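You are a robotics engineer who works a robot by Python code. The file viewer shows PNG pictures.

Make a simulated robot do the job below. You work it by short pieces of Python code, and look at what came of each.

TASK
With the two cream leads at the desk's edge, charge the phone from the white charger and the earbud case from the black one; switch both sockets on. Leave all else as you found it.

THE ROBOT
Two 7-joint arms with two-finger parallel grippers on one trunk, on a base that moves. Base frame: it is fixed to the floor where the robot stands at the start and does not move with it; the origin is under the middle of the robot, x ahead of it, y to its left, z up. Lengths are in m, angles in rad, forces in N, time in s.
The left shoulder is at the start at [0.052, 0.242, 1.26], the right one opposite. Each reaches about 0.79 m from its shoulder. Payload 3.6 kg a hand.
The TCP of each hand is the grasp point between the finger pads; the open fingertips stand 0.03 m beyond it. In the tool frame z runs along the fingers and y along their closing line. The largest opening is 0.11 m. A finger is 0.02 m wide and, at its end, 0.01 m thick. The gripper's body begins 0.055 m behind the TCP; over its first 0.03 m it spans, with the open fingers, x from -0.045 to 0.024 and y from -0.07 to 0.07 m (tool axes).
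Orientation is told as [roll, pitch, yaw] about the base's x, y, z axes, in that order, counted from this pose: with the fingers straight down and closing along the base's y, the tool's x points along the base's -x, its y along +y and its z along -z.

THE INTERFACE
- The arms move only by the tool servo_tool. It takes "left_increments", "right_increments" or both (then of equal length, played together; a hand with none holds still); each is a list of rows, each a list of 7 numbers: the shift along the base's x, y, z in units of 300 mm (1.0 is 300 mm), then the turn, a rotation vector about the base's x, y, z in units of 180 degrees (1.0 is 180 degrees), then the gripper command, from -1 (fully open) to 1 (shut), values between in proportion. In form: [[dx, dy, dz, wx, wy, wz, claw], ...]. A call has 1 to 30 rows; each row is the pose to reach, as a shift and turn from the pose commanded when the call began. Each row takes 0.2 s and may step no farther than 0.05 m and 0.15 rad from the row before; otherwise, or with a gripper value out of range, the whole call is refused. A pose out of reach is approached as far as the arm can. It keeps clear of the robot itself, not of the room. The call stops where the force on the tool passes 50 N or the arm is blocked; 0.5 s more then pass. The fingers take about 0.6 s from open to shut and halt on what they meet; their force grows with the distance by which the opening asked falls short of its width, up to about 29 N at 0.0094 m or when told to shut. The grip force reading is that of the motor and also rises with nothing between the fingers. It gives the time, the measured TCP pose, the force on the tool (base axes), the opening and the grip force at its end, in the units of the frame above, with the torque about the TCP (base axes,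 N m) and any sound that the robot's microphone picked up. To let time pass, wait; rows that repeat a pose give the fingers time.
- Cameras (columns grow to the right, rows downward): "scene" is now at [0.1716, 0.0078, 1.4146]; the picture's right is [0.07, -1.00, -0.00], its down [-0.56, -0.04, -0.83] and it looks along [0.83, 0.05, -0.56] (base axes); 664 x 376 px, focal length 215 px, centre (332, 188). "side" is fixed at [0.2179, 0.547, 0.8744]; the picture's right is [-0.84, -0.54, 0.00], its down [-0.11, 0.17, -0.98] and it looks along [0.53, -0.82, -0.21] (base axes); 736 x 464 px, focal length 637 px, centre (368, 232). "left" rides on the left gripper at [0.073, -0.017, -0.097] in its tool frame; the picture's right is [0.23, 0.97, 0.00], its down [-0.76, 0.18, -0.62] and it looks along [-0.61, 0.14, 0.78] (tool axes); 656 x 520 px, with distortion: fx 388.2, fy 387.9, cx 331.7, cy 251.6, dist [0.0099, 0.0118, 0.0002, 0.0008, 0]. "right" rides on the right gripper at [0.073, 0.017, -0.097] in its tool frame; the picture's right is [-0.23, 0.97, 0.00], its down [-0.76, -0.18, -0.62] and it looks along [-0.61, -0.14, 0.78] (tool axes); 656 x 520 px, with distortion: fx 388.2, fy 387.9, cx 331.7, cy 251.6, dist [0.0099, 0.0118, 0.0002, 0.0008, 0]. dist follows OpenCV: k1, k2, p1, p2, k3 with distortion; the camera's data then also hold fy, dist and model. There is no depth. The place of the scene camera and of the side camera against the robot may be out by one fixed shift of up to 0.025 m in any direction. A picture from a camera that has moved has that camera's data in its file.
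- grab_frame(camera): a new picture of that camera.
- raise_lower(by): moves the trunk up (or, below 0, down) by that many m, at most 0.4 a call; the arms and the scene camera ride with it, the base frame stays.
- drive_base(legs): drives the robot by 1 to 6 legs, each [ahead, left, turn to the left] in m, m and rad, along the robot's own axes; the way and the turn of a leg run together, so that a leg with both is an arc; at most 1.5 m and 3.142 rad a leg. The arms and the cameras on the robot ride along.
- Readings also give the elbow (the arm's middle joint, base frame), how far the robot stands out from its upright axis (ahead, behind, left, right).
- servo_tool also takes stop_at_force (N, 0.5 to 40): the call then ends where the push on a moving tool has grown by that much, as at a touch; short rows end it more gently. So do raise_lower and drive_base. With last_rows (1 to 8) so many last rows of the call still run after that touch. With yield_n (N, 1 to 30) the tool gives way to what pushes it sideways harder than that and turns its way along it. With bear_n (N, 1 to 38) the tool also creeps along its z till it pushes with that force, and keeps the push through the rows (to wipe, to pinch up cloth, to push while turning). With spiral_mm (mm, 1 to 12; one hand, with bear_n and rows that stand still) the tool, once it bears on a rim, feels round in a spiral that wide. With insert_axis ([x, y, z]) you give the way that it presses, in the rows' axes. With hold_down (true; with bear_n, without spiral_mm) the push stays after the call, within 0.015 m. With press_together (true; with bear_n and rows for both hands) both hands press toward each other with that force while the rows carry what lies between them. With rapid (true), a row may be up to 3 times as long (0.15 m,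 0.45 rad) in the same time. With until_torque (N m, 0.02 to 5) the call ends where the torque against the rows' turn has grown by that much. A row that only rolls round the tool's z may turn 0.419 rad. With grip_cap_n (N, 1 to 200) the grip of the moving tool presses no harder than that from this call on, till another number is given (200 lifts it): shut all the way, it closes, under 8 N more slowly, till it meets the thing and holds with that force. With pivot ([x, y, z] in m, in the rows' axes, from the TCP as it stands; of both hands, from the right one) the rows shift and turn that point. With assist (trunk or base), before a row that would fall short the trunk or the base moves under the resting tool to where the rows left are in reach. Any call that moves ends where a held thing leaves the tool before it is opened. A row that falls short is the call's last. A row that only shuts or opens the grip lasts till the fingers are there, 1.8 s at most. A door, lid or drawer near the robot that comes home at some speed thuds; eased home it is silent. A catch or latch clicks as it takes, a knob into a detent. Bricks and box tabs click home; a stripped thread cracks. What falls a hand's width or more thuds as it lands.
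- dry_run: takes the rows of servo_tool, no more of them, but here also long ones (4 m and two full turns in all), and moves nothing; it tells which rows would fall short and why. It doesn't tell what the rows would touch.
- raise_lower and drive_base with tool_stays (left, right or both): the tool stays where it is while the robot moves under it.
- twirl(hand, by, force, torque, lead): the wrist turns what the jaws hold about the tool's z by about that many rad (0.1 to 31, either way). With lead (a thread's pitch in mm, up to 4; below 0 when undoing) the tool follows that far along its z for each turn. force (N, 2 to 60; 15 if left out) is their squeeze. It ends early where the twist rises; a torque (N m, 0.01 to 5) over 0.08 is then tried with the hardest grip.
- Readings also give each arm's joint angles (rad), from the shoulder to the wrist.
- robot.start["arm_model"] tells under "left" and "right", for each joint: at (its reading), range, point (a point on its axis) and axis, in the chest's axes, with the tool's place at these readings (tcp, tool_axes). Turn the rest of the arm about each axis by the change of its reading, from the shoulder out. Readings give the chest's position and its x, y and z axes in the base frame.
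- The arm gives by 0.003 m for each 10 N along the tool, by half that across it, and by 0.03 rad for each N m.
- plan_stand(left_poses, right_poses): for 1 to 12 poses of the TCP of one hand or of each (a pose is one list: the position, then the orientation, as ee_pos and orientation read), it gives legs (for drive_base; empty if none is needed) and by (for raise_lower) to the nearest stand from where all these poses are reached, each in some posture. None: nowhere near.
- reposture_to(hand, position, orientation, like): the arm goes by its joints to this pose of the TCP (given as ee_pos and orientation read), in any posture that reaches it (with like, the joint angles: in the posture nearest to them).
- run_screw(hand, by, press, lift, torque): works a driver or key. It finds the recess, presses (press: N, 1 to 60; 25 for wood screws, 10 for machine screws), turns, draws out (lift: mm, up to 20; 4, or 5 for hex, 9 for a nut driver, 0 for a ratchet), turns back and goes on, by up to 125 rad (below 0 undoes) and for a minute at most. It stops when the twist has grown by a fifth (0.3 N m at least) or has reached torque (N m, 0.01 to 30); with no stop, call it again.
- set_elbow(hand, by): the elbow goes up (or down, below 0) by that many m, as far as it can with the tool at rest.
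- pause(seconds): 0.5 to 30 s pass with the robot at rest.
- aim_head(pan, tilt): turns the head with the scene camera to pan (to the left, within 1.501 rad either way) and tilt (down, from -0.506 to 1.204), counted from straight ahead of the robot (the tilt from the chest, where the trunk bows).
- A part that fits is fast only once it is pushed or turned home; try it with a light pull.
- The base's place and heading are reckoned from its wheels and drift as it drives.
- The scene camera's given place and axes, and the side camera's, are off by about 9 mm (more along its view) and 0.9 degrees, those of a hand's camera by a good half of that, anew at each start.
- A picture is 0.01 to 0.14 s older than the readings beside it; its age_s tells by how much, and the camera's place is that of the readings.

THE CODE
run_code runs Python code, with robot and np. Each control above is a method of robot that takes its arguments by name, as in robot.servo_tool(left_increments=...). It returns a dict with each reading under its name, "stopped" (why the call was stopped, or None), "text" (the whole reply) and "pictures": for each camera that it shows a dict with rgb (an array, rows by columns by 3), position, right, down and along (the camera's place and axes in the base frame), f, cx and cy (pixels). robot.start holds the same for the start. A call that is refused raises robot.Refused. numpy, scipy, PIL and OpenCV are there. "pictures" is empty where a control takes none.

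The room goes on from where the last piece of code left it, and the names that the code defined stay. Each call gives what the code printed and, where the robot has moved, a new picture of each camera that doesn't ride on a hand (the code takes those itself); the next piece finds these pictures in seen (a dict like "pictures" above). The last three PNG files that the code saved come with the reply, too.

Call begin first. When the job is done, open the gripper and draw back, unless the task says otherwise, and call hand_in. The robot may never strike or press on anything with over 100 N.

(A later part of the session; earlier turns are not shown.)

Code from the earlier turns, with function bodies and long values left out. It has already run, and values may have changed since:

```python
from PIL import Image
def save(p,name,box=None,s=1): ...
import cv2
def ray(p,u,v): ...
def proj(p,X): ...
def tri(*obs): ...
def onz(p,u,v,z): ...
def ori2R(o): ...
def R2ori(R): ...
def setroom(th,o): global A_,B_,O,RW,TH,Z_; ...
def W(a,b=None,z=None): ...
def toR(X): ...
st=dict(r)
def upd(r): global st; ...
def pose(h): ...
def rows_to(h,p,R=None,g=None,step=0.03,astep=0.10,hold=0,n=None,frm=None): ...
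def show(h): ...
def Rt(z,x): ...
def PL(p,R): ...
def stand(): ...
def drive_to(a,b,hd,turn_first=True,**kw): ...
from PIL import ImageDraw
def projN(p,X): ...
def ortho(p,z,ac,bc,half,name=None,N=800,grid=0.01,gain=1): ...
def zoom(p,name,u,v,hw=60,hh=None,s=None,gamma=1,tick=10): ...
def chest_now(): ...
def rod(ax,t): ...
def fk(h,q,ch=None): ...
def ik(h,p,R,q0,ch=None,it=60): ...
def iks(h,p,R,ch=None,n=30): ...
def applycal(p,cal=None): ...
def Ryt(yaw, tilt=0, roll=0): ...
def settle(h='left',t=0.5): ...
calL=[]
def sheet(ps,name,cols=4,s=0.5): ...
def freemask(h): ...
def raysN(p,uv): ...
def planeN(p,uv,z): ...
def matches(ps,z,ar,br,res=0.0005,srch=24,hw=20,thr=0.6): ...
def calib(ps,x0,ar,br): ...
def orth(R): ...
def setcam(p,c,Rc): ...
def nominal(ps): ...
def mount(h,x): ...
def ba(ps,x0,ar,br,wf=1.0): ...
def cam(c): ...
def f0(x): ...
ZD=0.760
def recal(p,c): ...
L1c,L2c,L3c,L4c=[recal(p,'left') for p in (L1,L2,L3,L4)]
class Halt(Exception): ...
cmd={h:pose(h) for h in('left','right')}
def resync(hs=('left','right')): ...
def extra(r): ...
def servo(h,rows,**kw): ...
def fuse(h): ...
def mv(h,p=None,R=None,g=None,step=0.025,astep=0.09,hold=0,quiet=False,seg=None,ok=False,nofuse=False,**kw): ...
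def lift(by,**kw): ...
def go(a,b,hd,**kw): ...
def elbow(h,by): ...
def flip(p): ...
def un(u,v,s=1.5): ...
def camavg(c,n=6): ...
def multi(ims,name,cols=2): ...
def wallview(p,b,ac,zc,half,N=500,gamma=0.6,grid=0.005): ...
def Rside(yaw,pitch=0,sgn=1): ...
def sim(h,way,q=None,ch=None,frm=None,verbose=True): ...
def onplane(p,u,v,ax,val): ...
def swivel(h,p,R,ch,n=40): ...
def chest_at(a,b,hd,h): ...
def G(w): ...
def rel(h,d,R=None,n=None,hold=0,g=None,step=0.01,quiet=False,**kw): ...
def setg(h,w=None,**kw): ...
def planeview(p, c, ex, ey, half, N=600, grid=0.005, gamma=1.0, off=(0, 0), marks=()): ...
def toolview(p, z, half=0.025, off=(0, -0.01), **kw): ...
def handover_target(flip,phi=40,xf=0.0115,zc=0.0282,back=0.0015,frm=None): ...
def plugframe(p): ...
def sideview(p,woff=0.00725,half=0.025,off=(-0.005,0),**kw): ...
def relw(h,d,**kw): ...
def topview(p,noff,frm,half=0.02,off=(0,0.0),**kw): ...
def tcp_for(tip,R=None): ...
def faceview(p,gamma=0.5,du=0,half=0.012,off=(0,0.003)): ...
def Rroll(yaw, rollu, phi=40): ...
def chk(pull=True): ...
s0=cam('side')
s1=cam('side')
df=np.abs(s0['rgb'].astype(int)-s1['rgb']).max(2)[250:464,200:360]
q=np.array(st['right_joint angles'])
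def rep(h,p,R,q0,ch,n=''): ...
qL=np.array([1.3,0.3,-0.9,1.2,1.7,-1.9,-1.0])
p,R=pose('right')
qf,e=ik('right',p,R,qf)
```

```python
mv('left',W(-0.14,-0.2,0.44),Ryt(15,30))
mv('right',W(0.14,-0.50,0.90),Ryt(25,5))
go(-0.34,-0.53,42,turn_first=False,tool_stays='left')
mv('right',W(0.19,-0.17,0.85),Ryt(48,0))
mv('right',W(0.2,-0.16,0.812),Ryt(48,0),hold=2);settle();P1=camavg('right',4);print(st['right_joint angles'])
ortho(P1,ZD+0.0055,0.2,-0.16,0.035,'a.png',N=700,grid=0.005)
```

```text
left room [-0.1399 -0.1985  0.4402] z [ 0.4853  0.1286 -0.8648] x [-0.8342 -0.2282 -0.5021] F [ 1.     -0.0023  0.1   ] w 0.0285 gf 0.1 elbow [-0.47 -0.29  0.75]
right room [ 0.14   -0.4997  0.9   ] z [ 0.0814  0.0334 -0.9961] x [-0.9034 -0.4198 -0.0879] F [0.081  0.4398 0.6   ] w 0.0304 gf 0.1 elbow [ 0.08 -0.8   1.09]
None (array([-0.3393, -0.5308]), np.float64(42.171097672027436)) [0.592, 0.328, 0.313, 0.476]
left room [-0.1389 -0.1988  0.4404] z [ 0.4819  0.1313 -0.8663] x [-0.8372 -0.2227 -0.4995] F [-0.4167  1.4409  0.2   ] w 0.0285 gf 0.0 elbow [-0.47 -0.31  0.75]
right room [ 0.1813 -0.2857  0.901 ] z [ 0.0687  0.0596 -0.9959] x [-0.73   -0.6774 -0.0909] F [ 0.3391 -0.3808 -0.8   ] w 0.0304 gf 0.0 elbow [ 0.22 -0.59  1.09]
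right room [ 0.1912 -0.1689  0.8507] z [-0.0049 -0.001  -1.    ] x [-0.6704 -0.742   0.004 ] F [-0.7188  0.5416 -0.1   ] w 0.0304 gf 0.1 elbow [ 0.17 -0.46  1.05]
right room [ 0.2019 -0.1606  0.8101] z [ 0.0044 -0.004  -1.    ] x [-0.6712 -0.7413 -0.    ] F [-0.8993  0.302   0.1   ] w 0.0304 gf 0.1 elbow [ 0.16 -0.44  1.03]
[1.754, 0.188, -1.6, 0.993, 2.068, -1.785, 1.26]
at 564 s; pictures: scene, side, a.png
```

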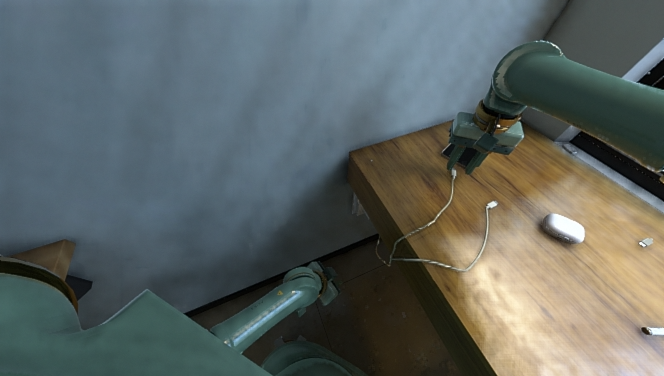

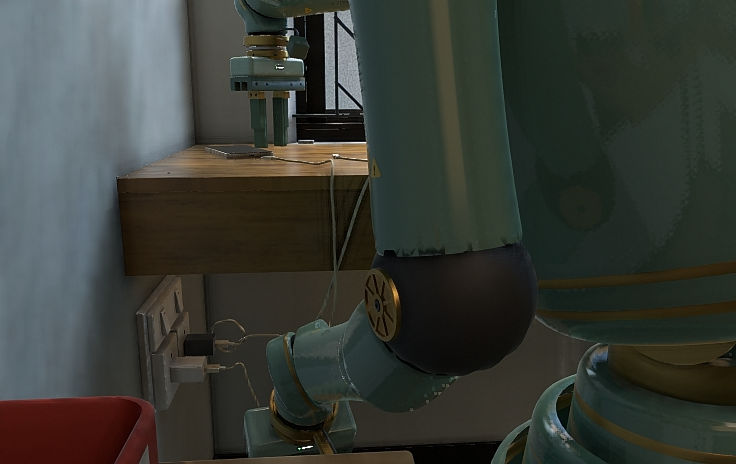

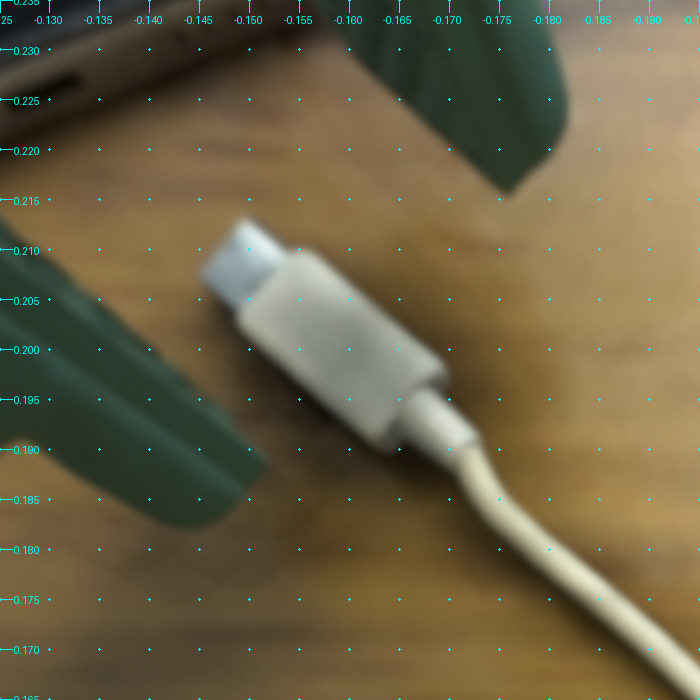

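```python
mv('right',W(0.195,-0.166,0.81),Ryt(48,40),g=G(0.07),hold=2);settle();P2=camavg('right',5)
mv('right',W(0.2,-0.17,0.815),Ryt(110,30),hold=2);settle();P3=camavg('right',5)
c=W(0.2,-0.16,0.764)
multi([zoom(P2,None,*proj(P2,c),40,s=7),zoom(P3,None,*proj(P3,c),40,s=7),ortho(L3c,ZD+0.0055,0.176,-0.16,0.028,N=560,grid=0.005),zoom(P1,None,*proj(P1,c),40,s=7)],'a.png')
```

```text
right room [ 0.1957 -0.1663  0.8102] z [ 0.4273  0.479  -0.7668] x [-0.5158 -0.5674 -0.6419] F [ 0.5394 -0.2812  0.1   ] w 0.0698 gf 0.0 elbow [ 0.2  -0.53  1.01]
right room [ 0.2005 -0.1693  0.814 ] z [-0.1724  0.4706 -0.8653] x [ 0.2928 -0.8143 -0.5012] F [ 0.8009  0.3982 -0.8   ] w 0.0698 gf 0.0 elbow [ 0.21 -0.55  1.01]
at 570 s; pictures: scene, side, a.png
```

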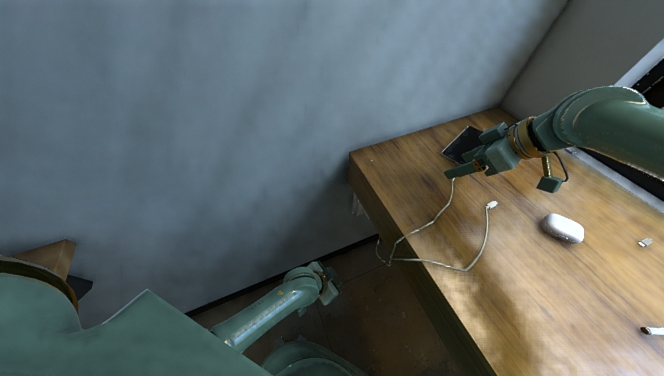

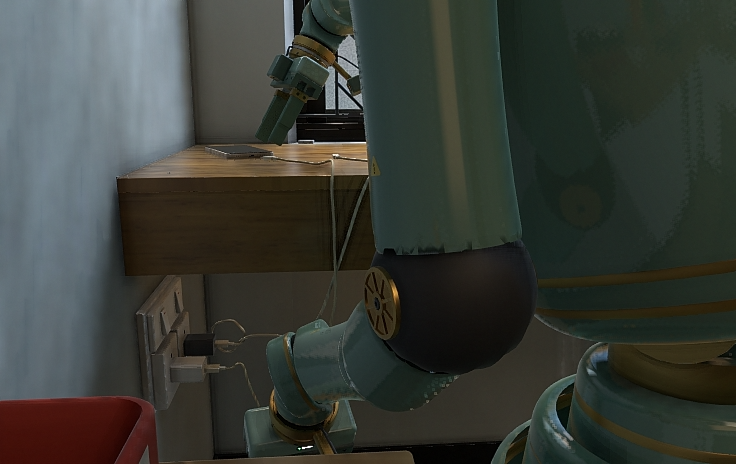

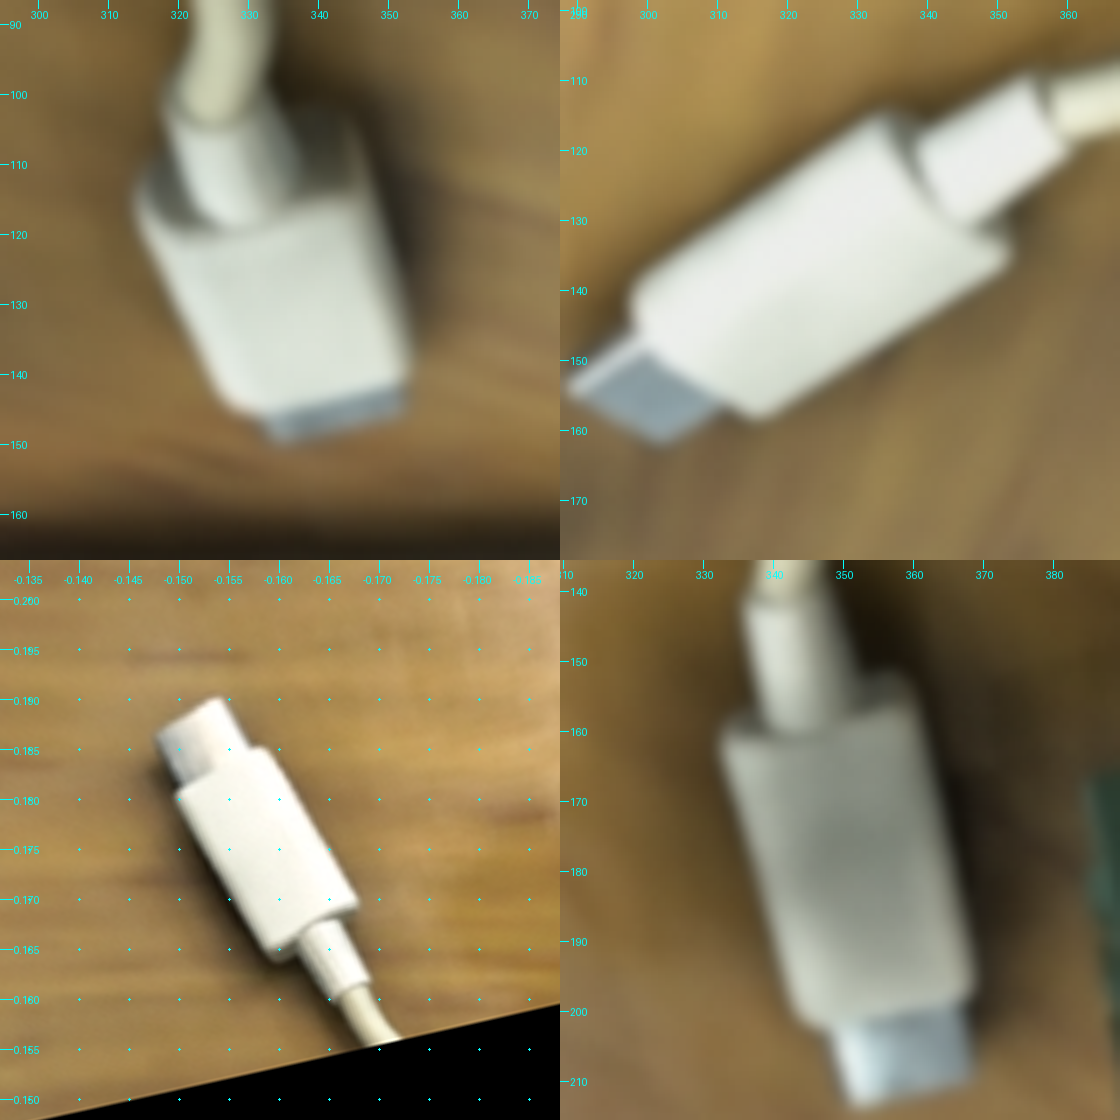

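```python
mv('right',W(0.1985,-0.1616,0.815),Ryt(48.5,0),g=G(0.022),hold=1)
mv('right',W(0.1985,-0.1616,0.797),Ryt(48.5,0),hold=2,step=0.006)
r=rel('right',[0,0,-0.010],n=10,stop_at_force=3)
rel('right',[0,0,0.0003],hold=3)
setg('right',0.017);settle()
toolview(camavg('right',3),0.025,off=(0,0.005)).save('a.png')
```

```text
right room [ 0.1992 -0.1622  0.8152] z [ 0.0023 -0.002  -1.    ] x [-0.66   -0.7513  0.    ] F [ 0.7396 -0.1817 -0.1   ] w 0.0217 gf 0.1 elbow [ 0.16 -0.44  1.07]
right room [ 0.1977 -0.1627  0.7963] z [ 0.0023 -0.002  -1.    ] x [-0.6585 -0.7526 -0.    ] F [-0.0787  0.5602 -0.5   ] w 0.0217 gf 0.1 elbow [ 0.16 -0.44  1.06]
  >> stopped in row 10 (right hand): the force on the tool changed by as much as was asked; the commanded pose now lies on the row's line, as far along as the tool got
right room [ 0.1975 -0.161   0.7892] z [ 0.0023 -0.002  -1.    ] x [-0.6585 -0.7526 -0.    ] F [-0.7604 -0.1783  1.7   ] w 0.0217 gf 0.1 elbow [ 0.16 -0.44  1.06]
right room [ 0.1977 -0.1605  0.7896] z [ 0.0023 -0.002  -1.    ] x [-0.6585 -0.7526 -0.    ] F [-0.9398  0.0821 -0.7   ] w 0.0217 gf 0.1 elbow [ 0.16 -0.44  1.06]
right room [ 0.1983 -0.1613  0.7907] z [ 0.0023 -0.002  -1.    ] x [-0.66   -0.7513  0.    ] F [ 0.3403  0.1192 -0.3   ] w 0.0168 gf 0.1 elbow [ 0.15 -0.44  1.06]
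at 580 s; pictures: scene, side, a.png
```

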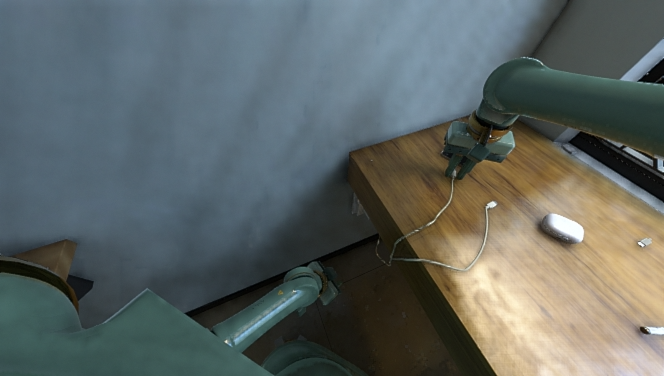

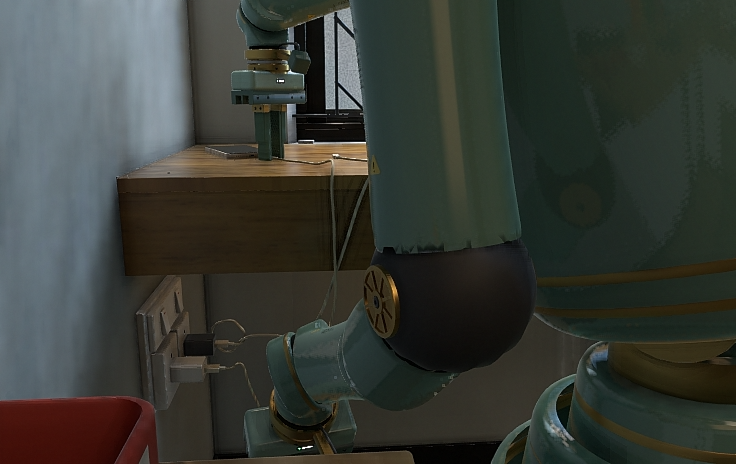

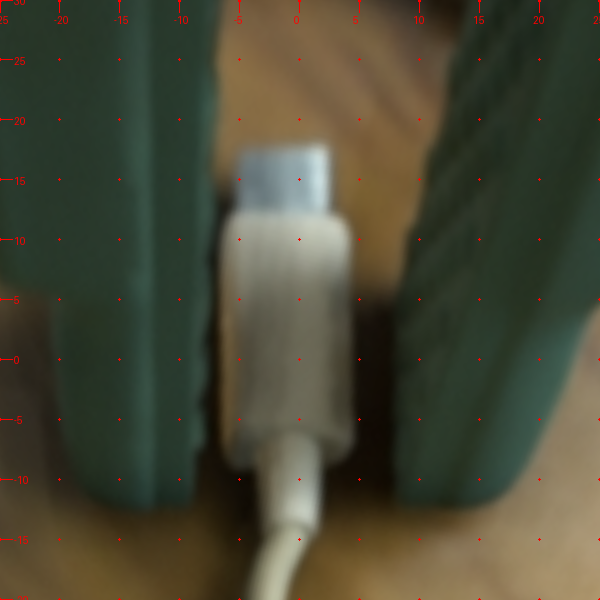

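```python
Rr=cmd['right'][1]
relw('right',0.001*Rr[:,1]+0.0005*Rr[:,0],hold=3)
setg('right');a=toolview(camavg('right',3),0.025,off=(0,0.005))
relw('right',0.008*Rr[:,0]+[0,0,0.025],step=0.005,hold=1);settle()
b=toolview(camavg('right',3),0.025,off=(0,0.005))
multi([a,b],'a.png')
```

```text
right room [ 0.1973 -0.1613  0.7893] z [ 0.0023 -0.002  -1.    ] x [-0.66   -0.7513  0.    ] F [0.4201 0.059  1.3   ] w 0.0168 gf 0.2 elbow [ 0.15 -0.44  1.06]
right room [ 0.1966 -0.1614  0.7903] z [ 0.0023 -0.002  -1.    ] x [-0.66   -0.7513  0.    ] F [-0.5197  0.1412 -0.1   ] w 0.0096 gf 28.6 elbow [ 0.16 -0.44  1.06]
right room [ 0.1921 -0.1673  0.8152] z [ 0.0023 -0.002  -1.    ] x [-0.66   -0.7513  0.    ] F [ 0.4792 -0.3611  0.1   ] w 0.0096 gf 29.5 elbow [ 0.16 -0.45  1.07]
at 583 s; pictures: scene, side, a.png
```

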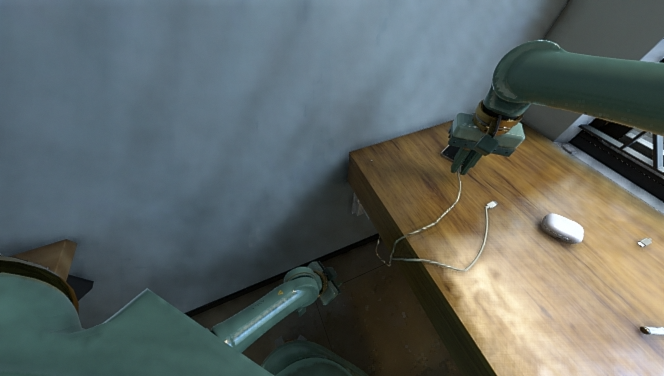

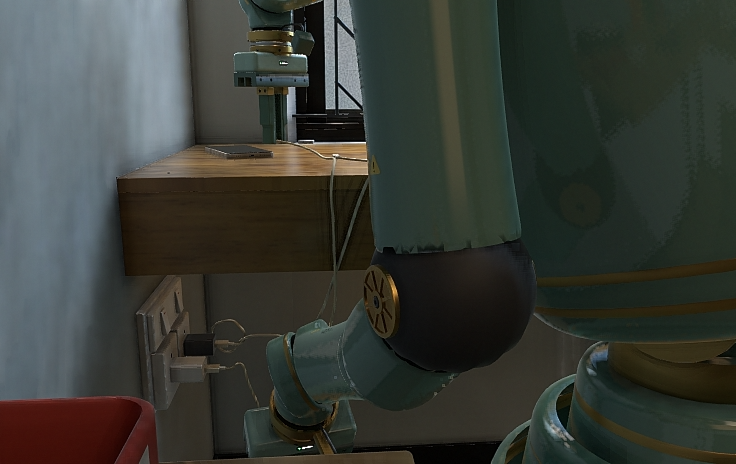

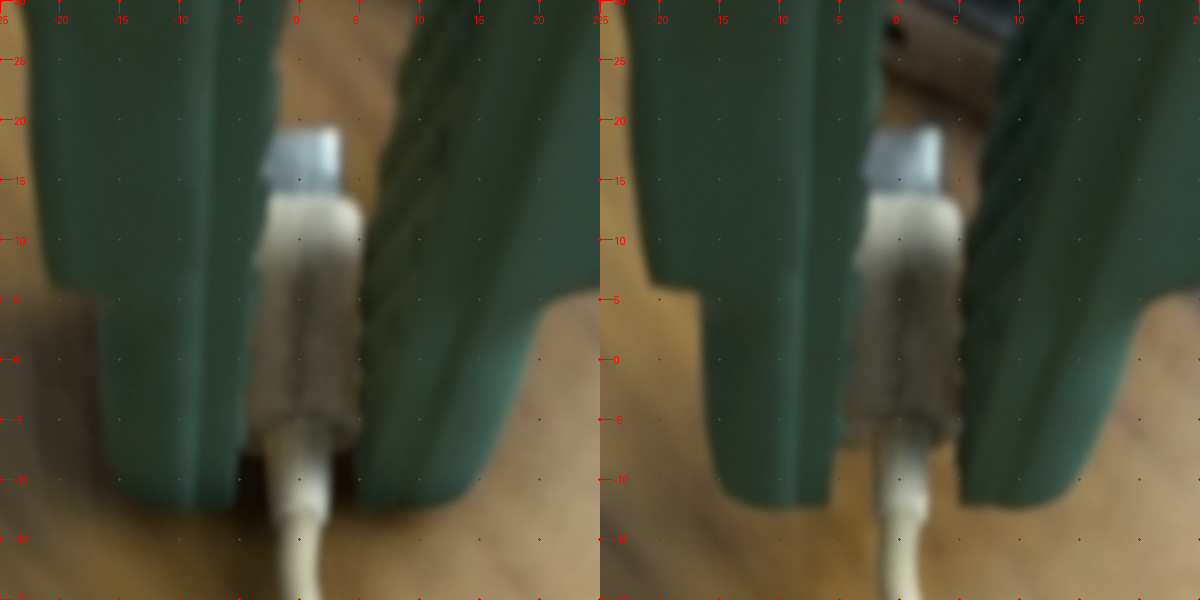

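```python
mv('right',W(0.17,-0.22,0.86),Ryt(55,0),step=0.012)
mv('right',W(0.13,-0.41,0.86),Ryt(62,0),step=0.015)
go(-0.44,-0.59,15,turn_first=False,tool_stays='both')
mv('left',W(-0.13,-0.22,0.6),Ryt(10,35));chk()
mv('left',W(-0.10,-0.22,0.78),Ryt(0,45));chk()
mv('left',W(-0.03,-0.21,0.88),Ryt(-10,40));chk()
print(st['left_joint angles'])
```

```text
right room [ 0.1697 -0.2201  0.8609] z [-0.002  -0.0011 -1.    ] x [-0.5784 -0.8157  0.002 ] F [0.2801 0.0394 0.5   ] w 0.0096 gf 29.1 elbow [ 0.19 -0.5   1.11]
right room [ 0.1316 -0.4099  0.8588] z [-0.0031  0.0028 -1.    ] x [-0.4704 -0.8824 -0.001 ] F [ 0.419 -0.441 -0.7  ] w 0.0096 gf 29.1 elbow [ 0.22 -0.68  1.12]
None (array([-0.4396, -0.5868]), np.float64(15.299377080391828)) [0.655, 0.306, 0.358, 0.301]
left room [-0.1414 -0.1963  0.4408] z [ 0.4843  0.1325 -0.8648] x [-0.8337 -0.2299 -0.5021] F [0.2419 0.8195 1.    ] w 0.0285 gf 0.1 elbow [-0.47 -0.29  0.76]
right room [ 0.1286 -0.4074  0.8598] z [-0.0039  0.0055 -1.    ] x [-0.4687 -0.8834 -0.003 ] F [-0.6609 -0.3785  0.3   ] w 0.0096 gf 29.2 elbow [ 0.03 -0.68  1.08]
left room [-0.1278 -0.2199  0.5996] z [ 0.5677  0.0985 -0.8173] x [-0.8046 -0.1439 -0.5761] F [-0.1794  0.2604  0.2   ] w 0.0285 gf 0.1 elbow [-0.52 -0.29  0.78]
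  >> left hand out of reach, approached as far as the arm can: row 4 (row 4: joint 4 at its end (1 is at the shoulder); short by 0.005 m and 0.0 rad)
left room [-0.1007 -0.22    0.7731] z [ 0.7019  0.003  -0.7123] x [-0.7123 -0.     -0.7019] F [-0.4989  0.5011 -0.5   ] w 0.0285 gf 0.0 elbow [-0.5  -0.22  0.79]
left room [-0.0297 -0.2086  0.881 ] z [ 0.6319 -0.1085 -0.7674] x [-0.7564  0.1298 -0.6412] F [-0.2986  0.6007  0.2   ] w 0.0285 gf 0.0 elbow [-0.36 -0.11  0.84]
left room [-0.0303 -0.2085  0.881 ] z [ 0.6349 -0.1134 -0.7642] x [-0.7533  0.1285 -0.645 ] F [-0.3009 -0.3993  0.4   ] w 0.0285 gf 0.1 elbow [-0.34 -0.14  0.82]
[0.527, 0.562, 0.03, 2.377, 1.588, -2.197, 0.894]
at 603 s; pictures: scene, side
```

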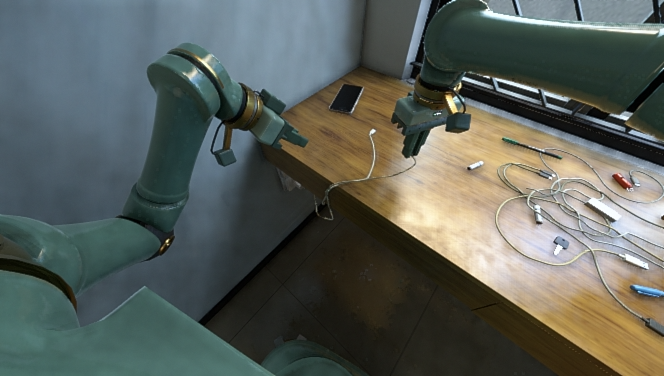

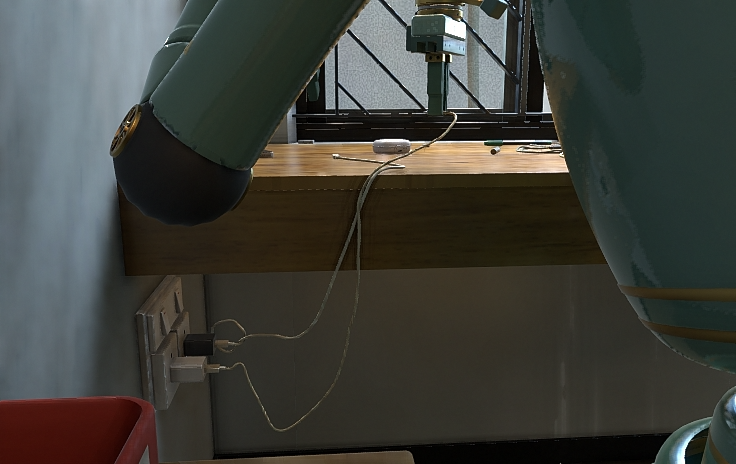

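```python
mv('left',W(0.04,-0.30,0.87),Ryt(-22,42),g=G(0.07));chk()
mv('left',W(0.065,-0.355,0.84),Ryt(-28,45),hold=2);settle();chk()
pl=camavg('left',5);prr=camavg('right',3);save(pl,'b.png')
tp,tR=prr['tp'],prr['tR']
planeview(pl,tp+tR@[0,0.00375,0.03],-tR[:,0],-tR[:,2],0.018,off=(0.01,0.003),grid=0.002,N=800,gamma=0.8).save('a.png')
print(tR.T@(pl['position']-tp))
```

```text
left room [ 0.0398 -0.3018  0.8675] z [ 0.6249 -0.2493 -0.7398] x [-0.6859  0.2771 -0.6728] F [0.8414 0.6181 0.3   ] w 0.0695 gf 0.0 elbow [-0.27 -0.2   0.8 ]
left room [ 0.065  -0.3545  0.8404] z [ 0.6237 -0.3371 -0.7053] x [-0.6233  0.33   -0.7089] F [-0.0995  0.2002 -0.5   ] w 0.0695 gf 0.1 elbow [-0.27 -0.25  0.79]
[-0.0014  0.1886  0.0036]
at 607 s; pictures: scene, side, b.png, a.png
```

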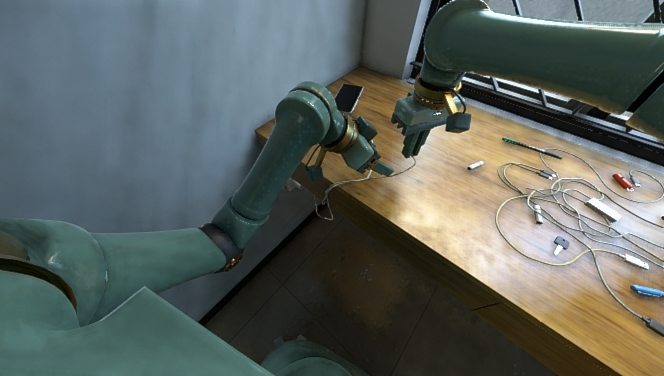

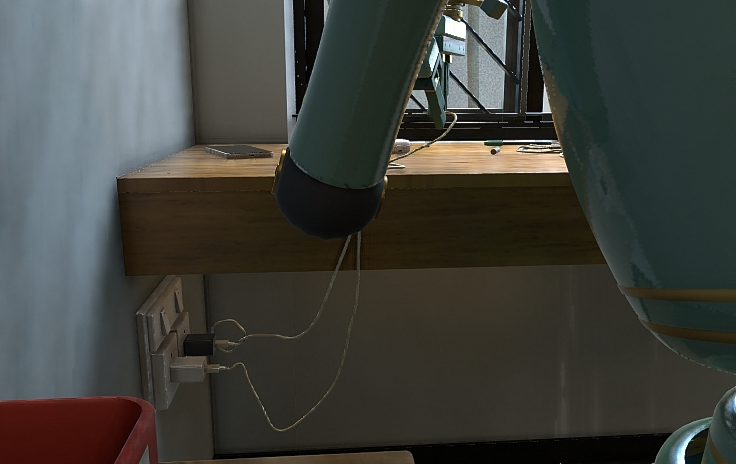

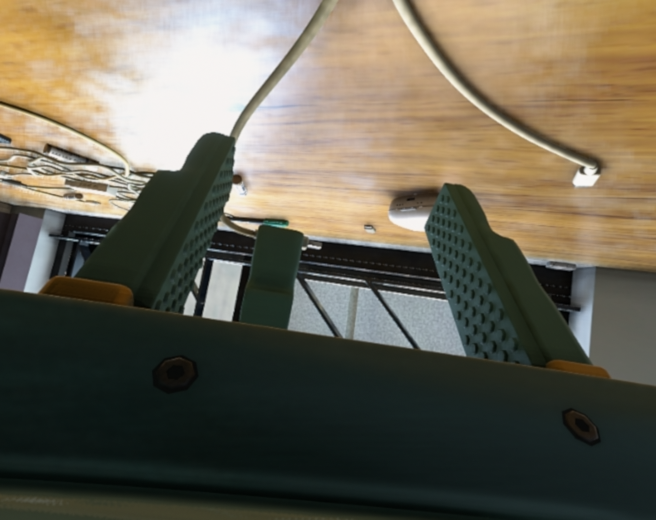

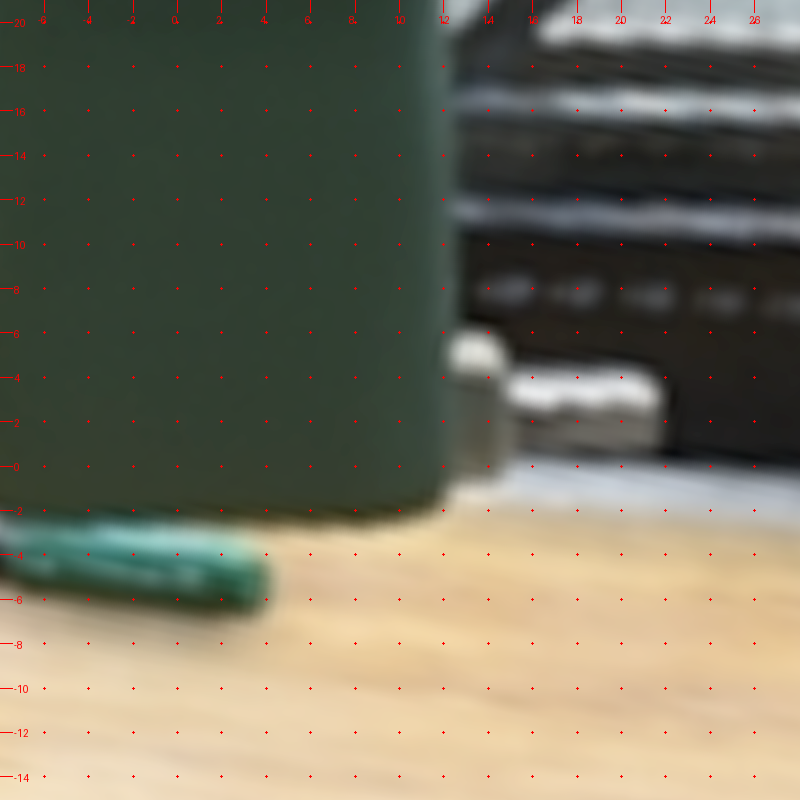

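```python
CT=np.array([-0.0203,-0.0002,0.0273])
def chk(pull=True):
    eb=toR(st['left_elbow'])
    if eb[1]>-0.11 and pull and eb[2]>0.9: elbow('left',-0.03)
    if eb[0]<-0.55 and eb[1]>-0.34 and eb[2]<0.92: raise Halt('shelf')
    if eb[0]>-0.1 and eb[2]<0.86: raise Halt('elbow low at desk')
mv('left',W(0.07,-0.24,0.88),Ryt(-35,25),g=G(0.1));chk()
mv('left',W(0.12,-0.2,0.87),Ryt(-90,10));chk()
mv('left',W(0.11,-0.19,0.87),Ryt(-158,15));chk()
print(st['left_joint angles'])
```

```text
left room [ 0.0701 -0.2396  0.8794] z [ 0.3467 -0.2458 -0.9052] x [-0.7409  0.52   -0.425 ] F [ 0.1412  0.5197 -0.8   ] w 0.0994 gf 0.0 elbow [-0.22 -0.14  0.88]
left room [ 0.1206 -0.2007  0.8715] z [-0.0034 -0.179  -0.9838] x [ 0.0021  0.9838 -0.179 ] F [-0.1007 -0.2998  0.2   ] w 0.0994 gf 0.0 elbow [-0.15 -0.15  0.97]
left room [ 0.1089 -0.1918  0.8706] z [-0.2449 -0.0932 -0.9651] x [ 0.8939  0.3637 -0.2619] F [-0.2385  0.6805  0.1   ] w 0.0994 gf 0.0 elbow [-0.13 -0.15  1.02]
[1.667, 0.408, -1.154, 0.899, 2.388, -2.552, -1.532]
at 620 s; pictures: scene, side
```

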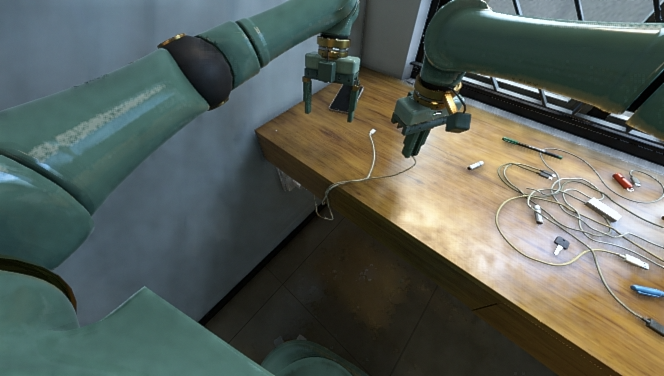

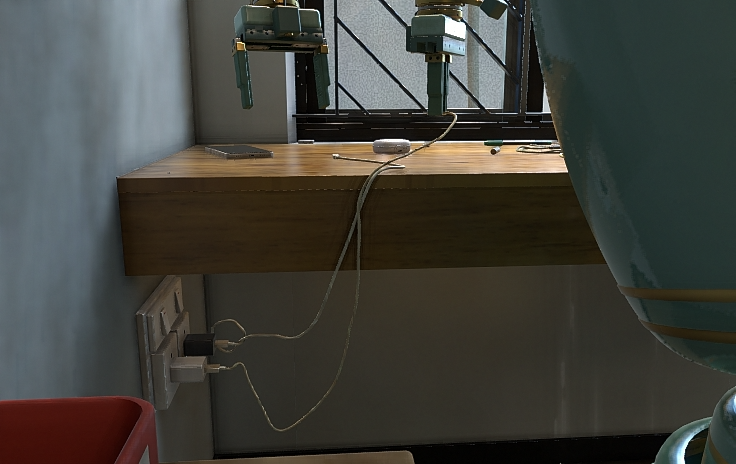

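```python
go(-0.30,-0.57,12,turn_first=True,tool_stays='right');chk()
go(-0.24,-0.555,11,turn_first=True,tool_stays='right');chk()
mv('left',W(0.31,-0.13,0.85),Ryt(-158,12),g=-1,step=0.012,hold=1);settle();F1=camavg('left',3);print(st['left_joint angles'])
save(F1,'a.png');ortho(F1,ZD+0.008,0.305,-0.11,0.11,'b.png',N=880,grid=0.01)
```

```text
None (array([-0.3052, -0.5716]), np.float64(11.689742971067645)) [0.76, 0.294, 0.414, 0.303]
left room [ 0.2701 -0.2087  0.8725] z [-0.2475 -0.0798 -0.9656] x [ 0.9143  0.3106 -0.26  ] F [ 0.1018  0.7998 -0.5   ] w 0.0994 gf 0.0 elbow [ 0.03 -0.16  1.02]
right room [ 0.1281 -0.4114  0.8602] z [-0.0044  0.0046 -1.    ] x [-0.4704 -0.8824 -0.002 ] F [0.3403 0.1192 0.3   ] w 0.0096 gf 28.6 elbow [ 0.16 -0.69  1.12]
None (array([-0.2343, -0.5567]), np.float64(11.002193616910656)) [0.76, 0.328, 0.414, 0.303]
left room [ 0.3399 -0.2     0.8712] z [-0.2494 -0.0769 -0.9653] x [ 0.918   0.2986 -0.2609] F [-0.0602 -0.0799  0.1   ] w 0.0994 gf 0.1 elbow [ 0.1  -0.15  1.02]
right room [ 0.1281 -0.4117  0.8598] z [-0.0039  0.0032 -1.    ] x [-0.4722 -0.8815 -0.001 ] F [0.2002 0.0995 0.5   ] w 0.0096 gf 29.3 elbow [ 0.21 -0.68  1.13]
left room [ 0.3095 -0.1302  0.8497] z [-0.1888 -0.0787 -0.9789] x [ 0.9089  0.3635 -0.2045] F [ 0.1794 -0.2604 -0.1   ] w 0.1096 gf 0.0 elbow [ 0.06 -0.1   1.  ]
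[1.553, 0.613, -1.063, 1.063, 2.267, -2.464, -1.607]
at 631 s; pictures: scene, side, a.png, b.png
```

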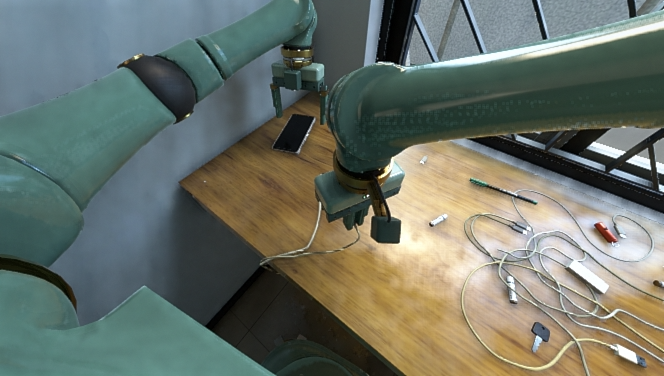

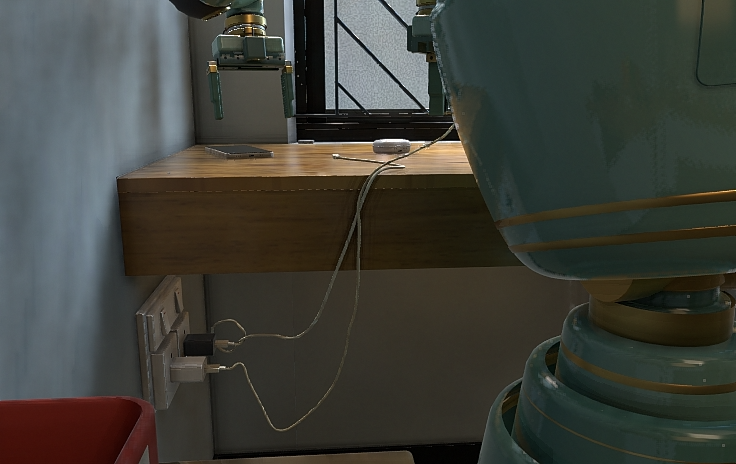

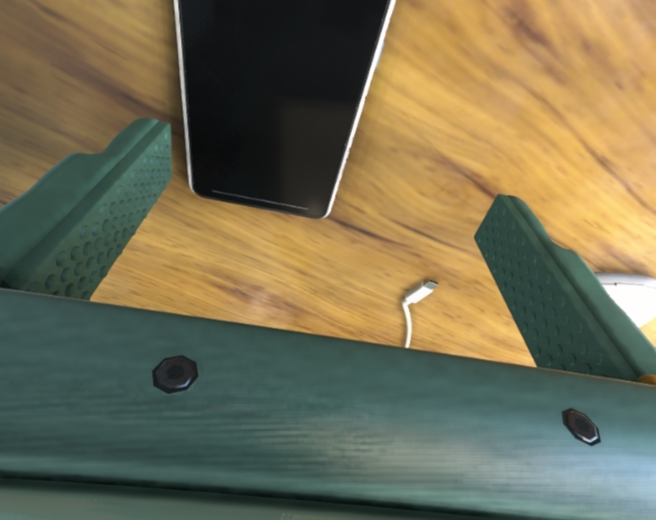

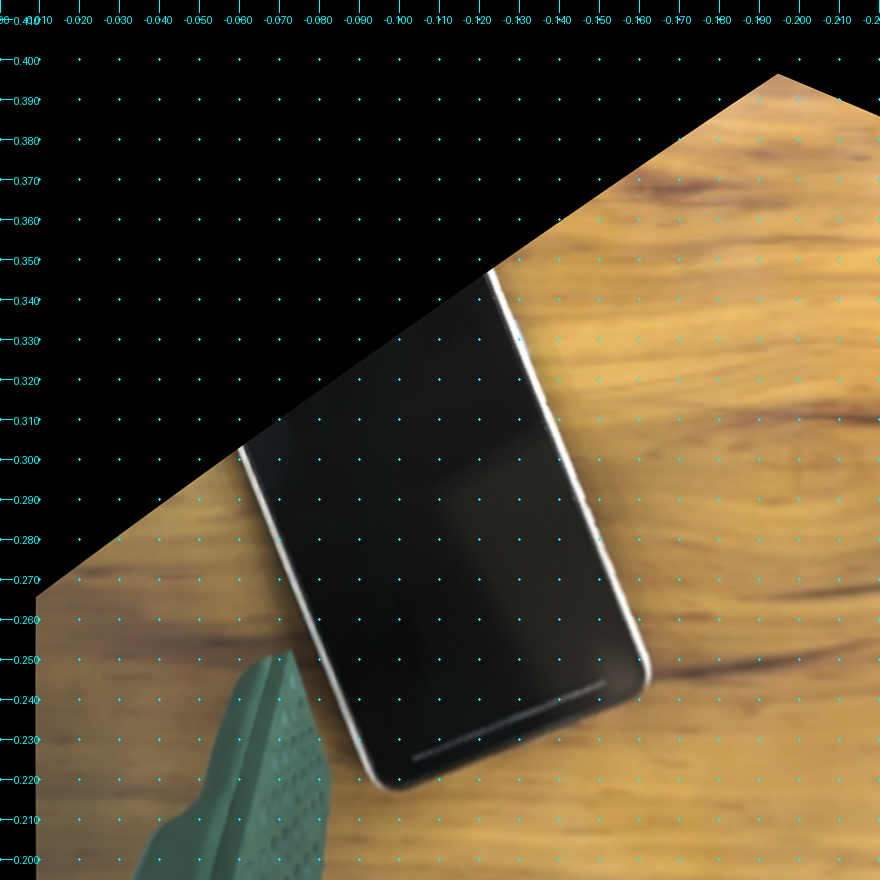

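```python
elbow('left',-0.04)
PH_R=Ryt(-158.3,12);PH_P=W(0.3058,-0.0997,0.7914)
mv('left',PH_P+[0,0,0.03],PH_R,g=G(0.094),step=0.01,hold=1)
mv('left',PH_P+[0,0,0.014],PH_R,step=0.008,hold=2);settle();F2=camavg('left',3)
ortho(F2,ZD+0.008,0.28,-0.11,0.07,'a.png',N=700,grid=0.01)
r=rel('left',[0,0,-0.018],n=14,stop_at_force=3)
rel('left',[0,0,0.0004],hold=2)
save(cam('left'),'b.png')
```

```text
left room [ 0.3103 -0.1292  0.8493] z [-0.1881 -0.0806 -0.9788] x [ 0.9089  0.3635 -0.2045] F [-0.4387  0.581  -0.2   ] w 0.1096 gf 0.1 elbow [ 0.07 -0.11  0.97]
left room [ 0.3065 -0.0989  0.8235] z [-0.1943 -0.0807 -0.9776] x [ 0.9081  0.3621 -0.2104] F [-0.2002 -0.0995 -0.2   ] w 0.0935 gf 0.2 elbow [ 0.06 -0.1   0.97]
left room [ 0.3051 -0.1002  0.8056] z [-0.1925 -0.08   -0.978 ] x [ 0.9085  0.3623 -0.2085] F [ 0.3622  0.9792 -0.6   ] w 0.0935 gf 0.0 elbow [ 0.05 -0.11  0.96]
  >> stopped in row 13 (left hand): the force on the tool changed by as much as was asked; the commanded pose now lies on the row's line, as far along as the tool got
left room [ 0.3047 -0.1     0.7912] z [-0.1932 -0.0784 -0.978 ] x [ 0.9063  0.3677 -0.2085] F [-1.9618 -0.7755  2.2   ] w 0.0939 gf 0.1 elbow [ 0.06 -0.11  0.95]
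left room [ 0.3068 -0.0996  0.7915] z [-0.1926 -0.0798 -0.978 ] x [ 0.907   0.3659 -0.2085] F [ 0.162   0.8796 -0.2   ] w 0.0935 gf 0.1 elbow [ 0.06 -0.11  0.95]
at 640 s; pictures: scene, side, a.png, b.png
```

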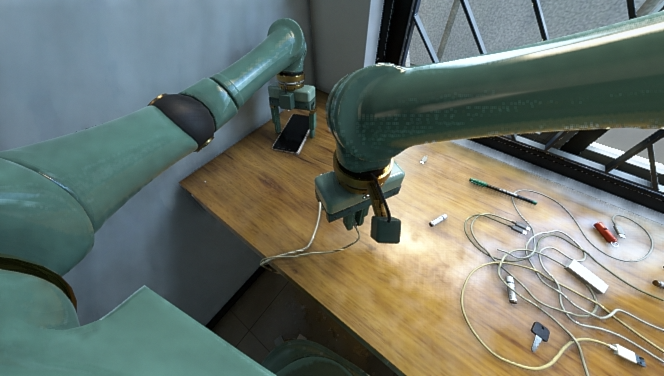

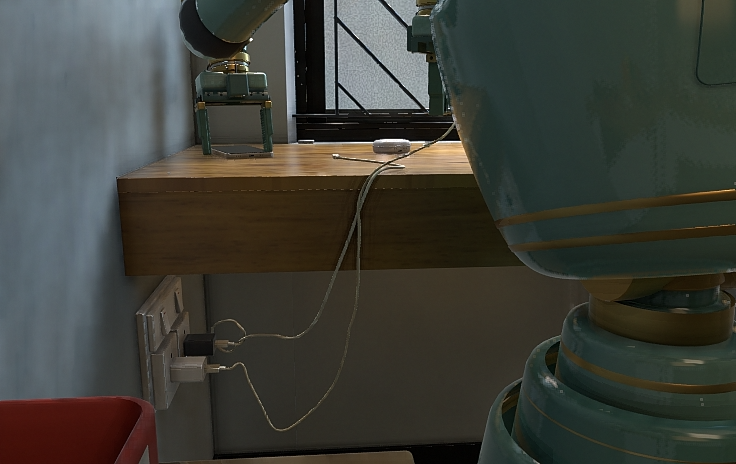

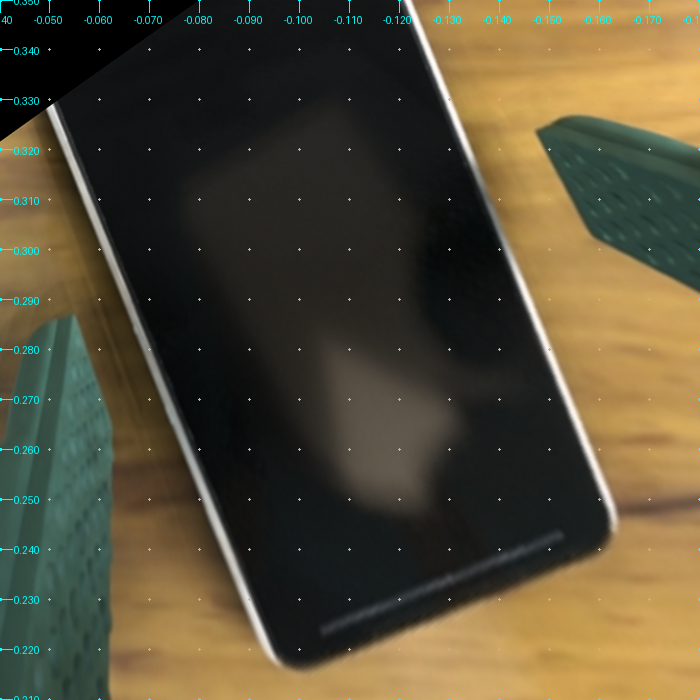

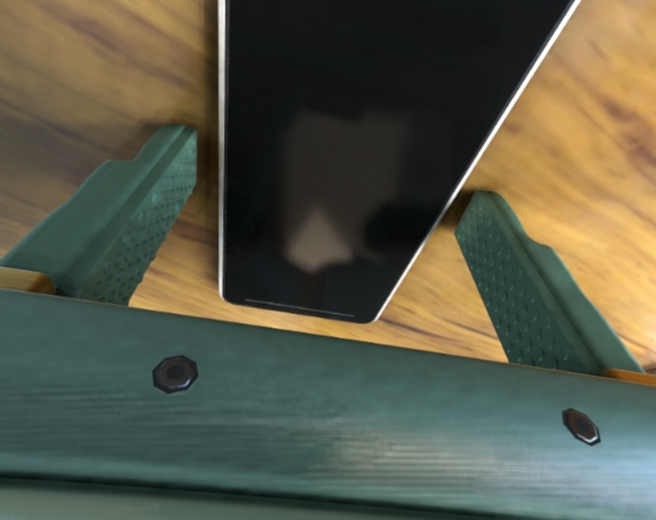

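```python
setg('left',0.082);setg('left');G0=camavg('left',3);PH_pick=cmd['left']
rel('left',[0,0,0.012],step=0.003,hold=2);r=settle(t=1);show('left');G1=camavg('left',3)
multi([Image.fromarray(p['rgb']) for p in(G0,G1)],'a.png');save(cam('side'),'b.png',(170,90,330,190),5)
```

```text
left room [ 0.307  -0.1007  0.7917] z [-0.1955 -0.0752 -0.9778] x [ 0.9075  0.364  -0.2094] F [ 1.1192 -0.3425  1.5   ] w 0.0821 gf 0.4 elbow [ 0.06 -0.11  0.95]
  >> heard: click
left room [ 0.3051 -0.0999  0.7911] z [-0.1987 -0.0751 -0.9772] x [ 0.9091  0.3583 -0.2124] F [ 0.3993 -0.3009  0.3   ] w 0.077 gf 28.6 elbow [ 0.06 -0.12  0.95]
left room [ 0.3066 -0.0994  0.8025] z [-0.1979 -0.0769 -0.9772] x [ 0.9091  0.3583 -0.2124] F [-0.2812 -0.5394 -2.    ] w 0.077 gf 29.2 elbow [ 0.06 -0.11  0.95]
left room [ 0.3066 -0.0996  0.8025] z [-0.1979 -0.0769 -0.9772] x [ 0.9091  0.3583 -0.2124] F [-0.2998  0.1007 -2.7   ] w 0.077 gf 29.1 elbow [ 0.06 -0.11  0.96]
at 645 s; pictures: scene, side, a.png, b.png
```

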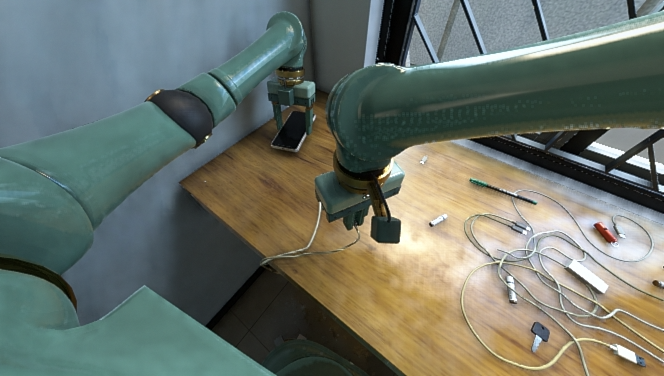

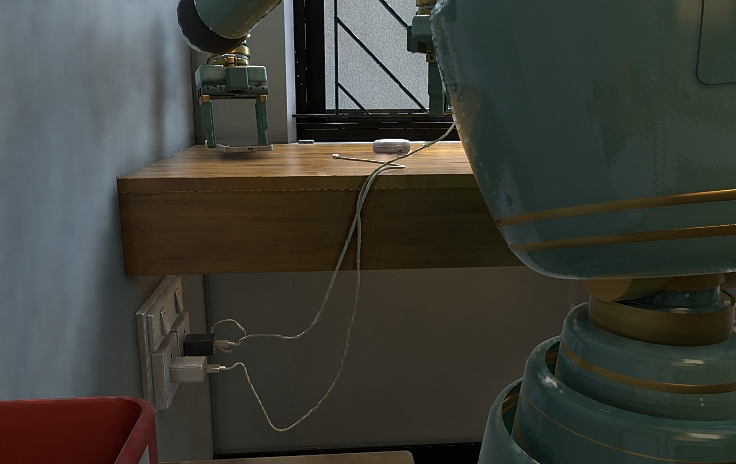

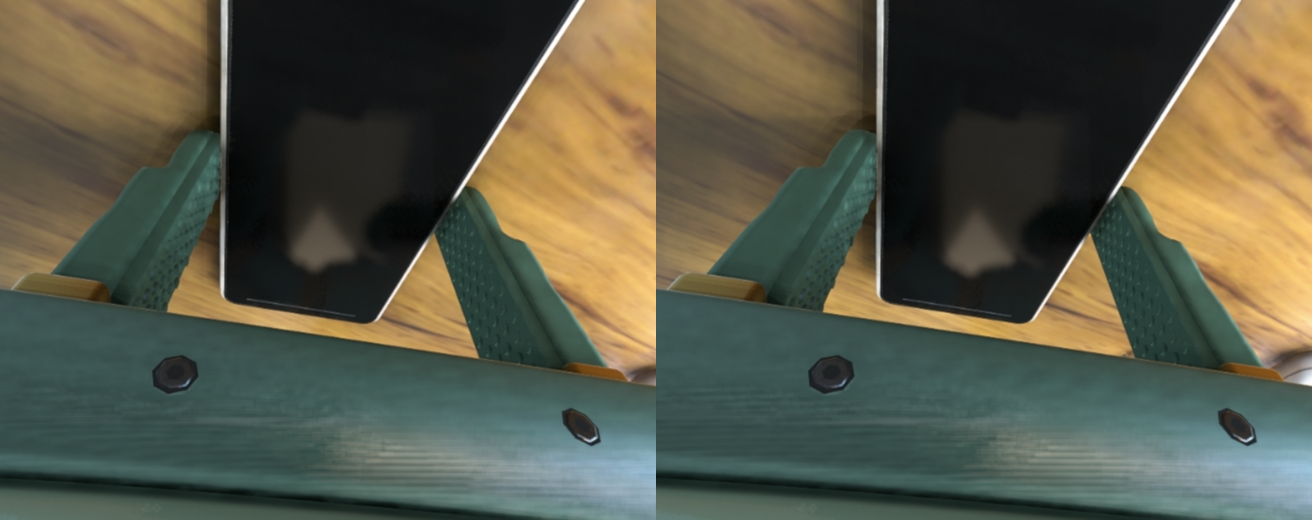

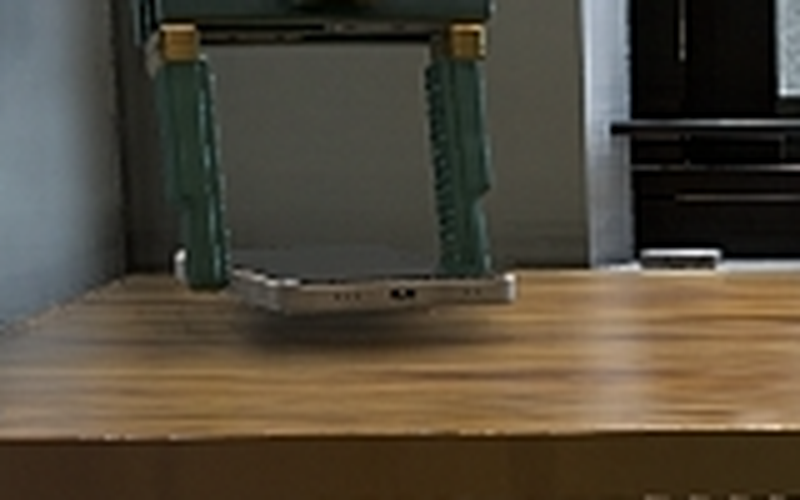

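```python
PA=RW@np.array([np.cos(np.radians(21.7)),np.sin(np.radians(21.7)),0]);PL_=np.cross(Z_,PA)
P0=W(0.2275,-0.131,ZD)
def strip(p,side,gamma=0.8):
    s=np.linspace(-0.005,0.17,1400);z=np.linspace(0.016,-0.006,176);zz,ss=np.meshgrid(z,s,indexing='ij')
    X=P0+ss[...,None]*PA+side*0.0385*PL_+zz[...,None]*Z_
    u,v=projN(p,X);im=cv2.remap(p['rgb'],u.astype('f4'),v.astype('f4'),cv2.INTER_CUBIC)
    im=Image.fromarray((255*(im/255.)**gamma).astype('u1'));d=ImageDraw.Draw(im)
    for k in range(0,171,10):
        x=(k/1000+0.005)/0.175*1399;d.line([x,0,x,10],fill='red');d.text((x-6,11),str(k),fill='red')
    return im
multi([strip(L4c,-1),strip(L2c,-1),strip(recal({**calL[7],'position':calL[7]['raw'][0],'right':calL[7]['raw'][1][:,0],'down':calL[7]['raw'][1][:,1],'along':calL[7]['raw'][1][:,2]},'left'),-1),strip(F1,-1),strip(P3,-1),strip(P2,-1)],'a.png',1)
def topstrip(p):
    s=np.linspace(-0.005,0.17,1400);w=np.linspace(0.05,-0.05,800);ww,ss=np.meshgrid(w,s,indexing='ij')
    X=P0+ss[...,None]*PA+ww[...,None]*PL_+0.006*Z_
    u,v=projN(p,X);im=Image.fromarray(cv2.remap(p['rgb'],u.astype('f4'),v.astype('f4'),cv2.INTER_CUBIC));d=ImageDraw.Draw(im)
    for k in range(0,171,10):
        x=(k/1000+0.005)/0.175*1399;d.line([x,0,x,10],fill='red');d.text((x-6,11),str(k),fill='red')
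    return im
topstrip(F1).save('b.png');topstrip(F2).save('c.png')
```

```text
at 645 s; pictures: a.png, b.png, c.png
```

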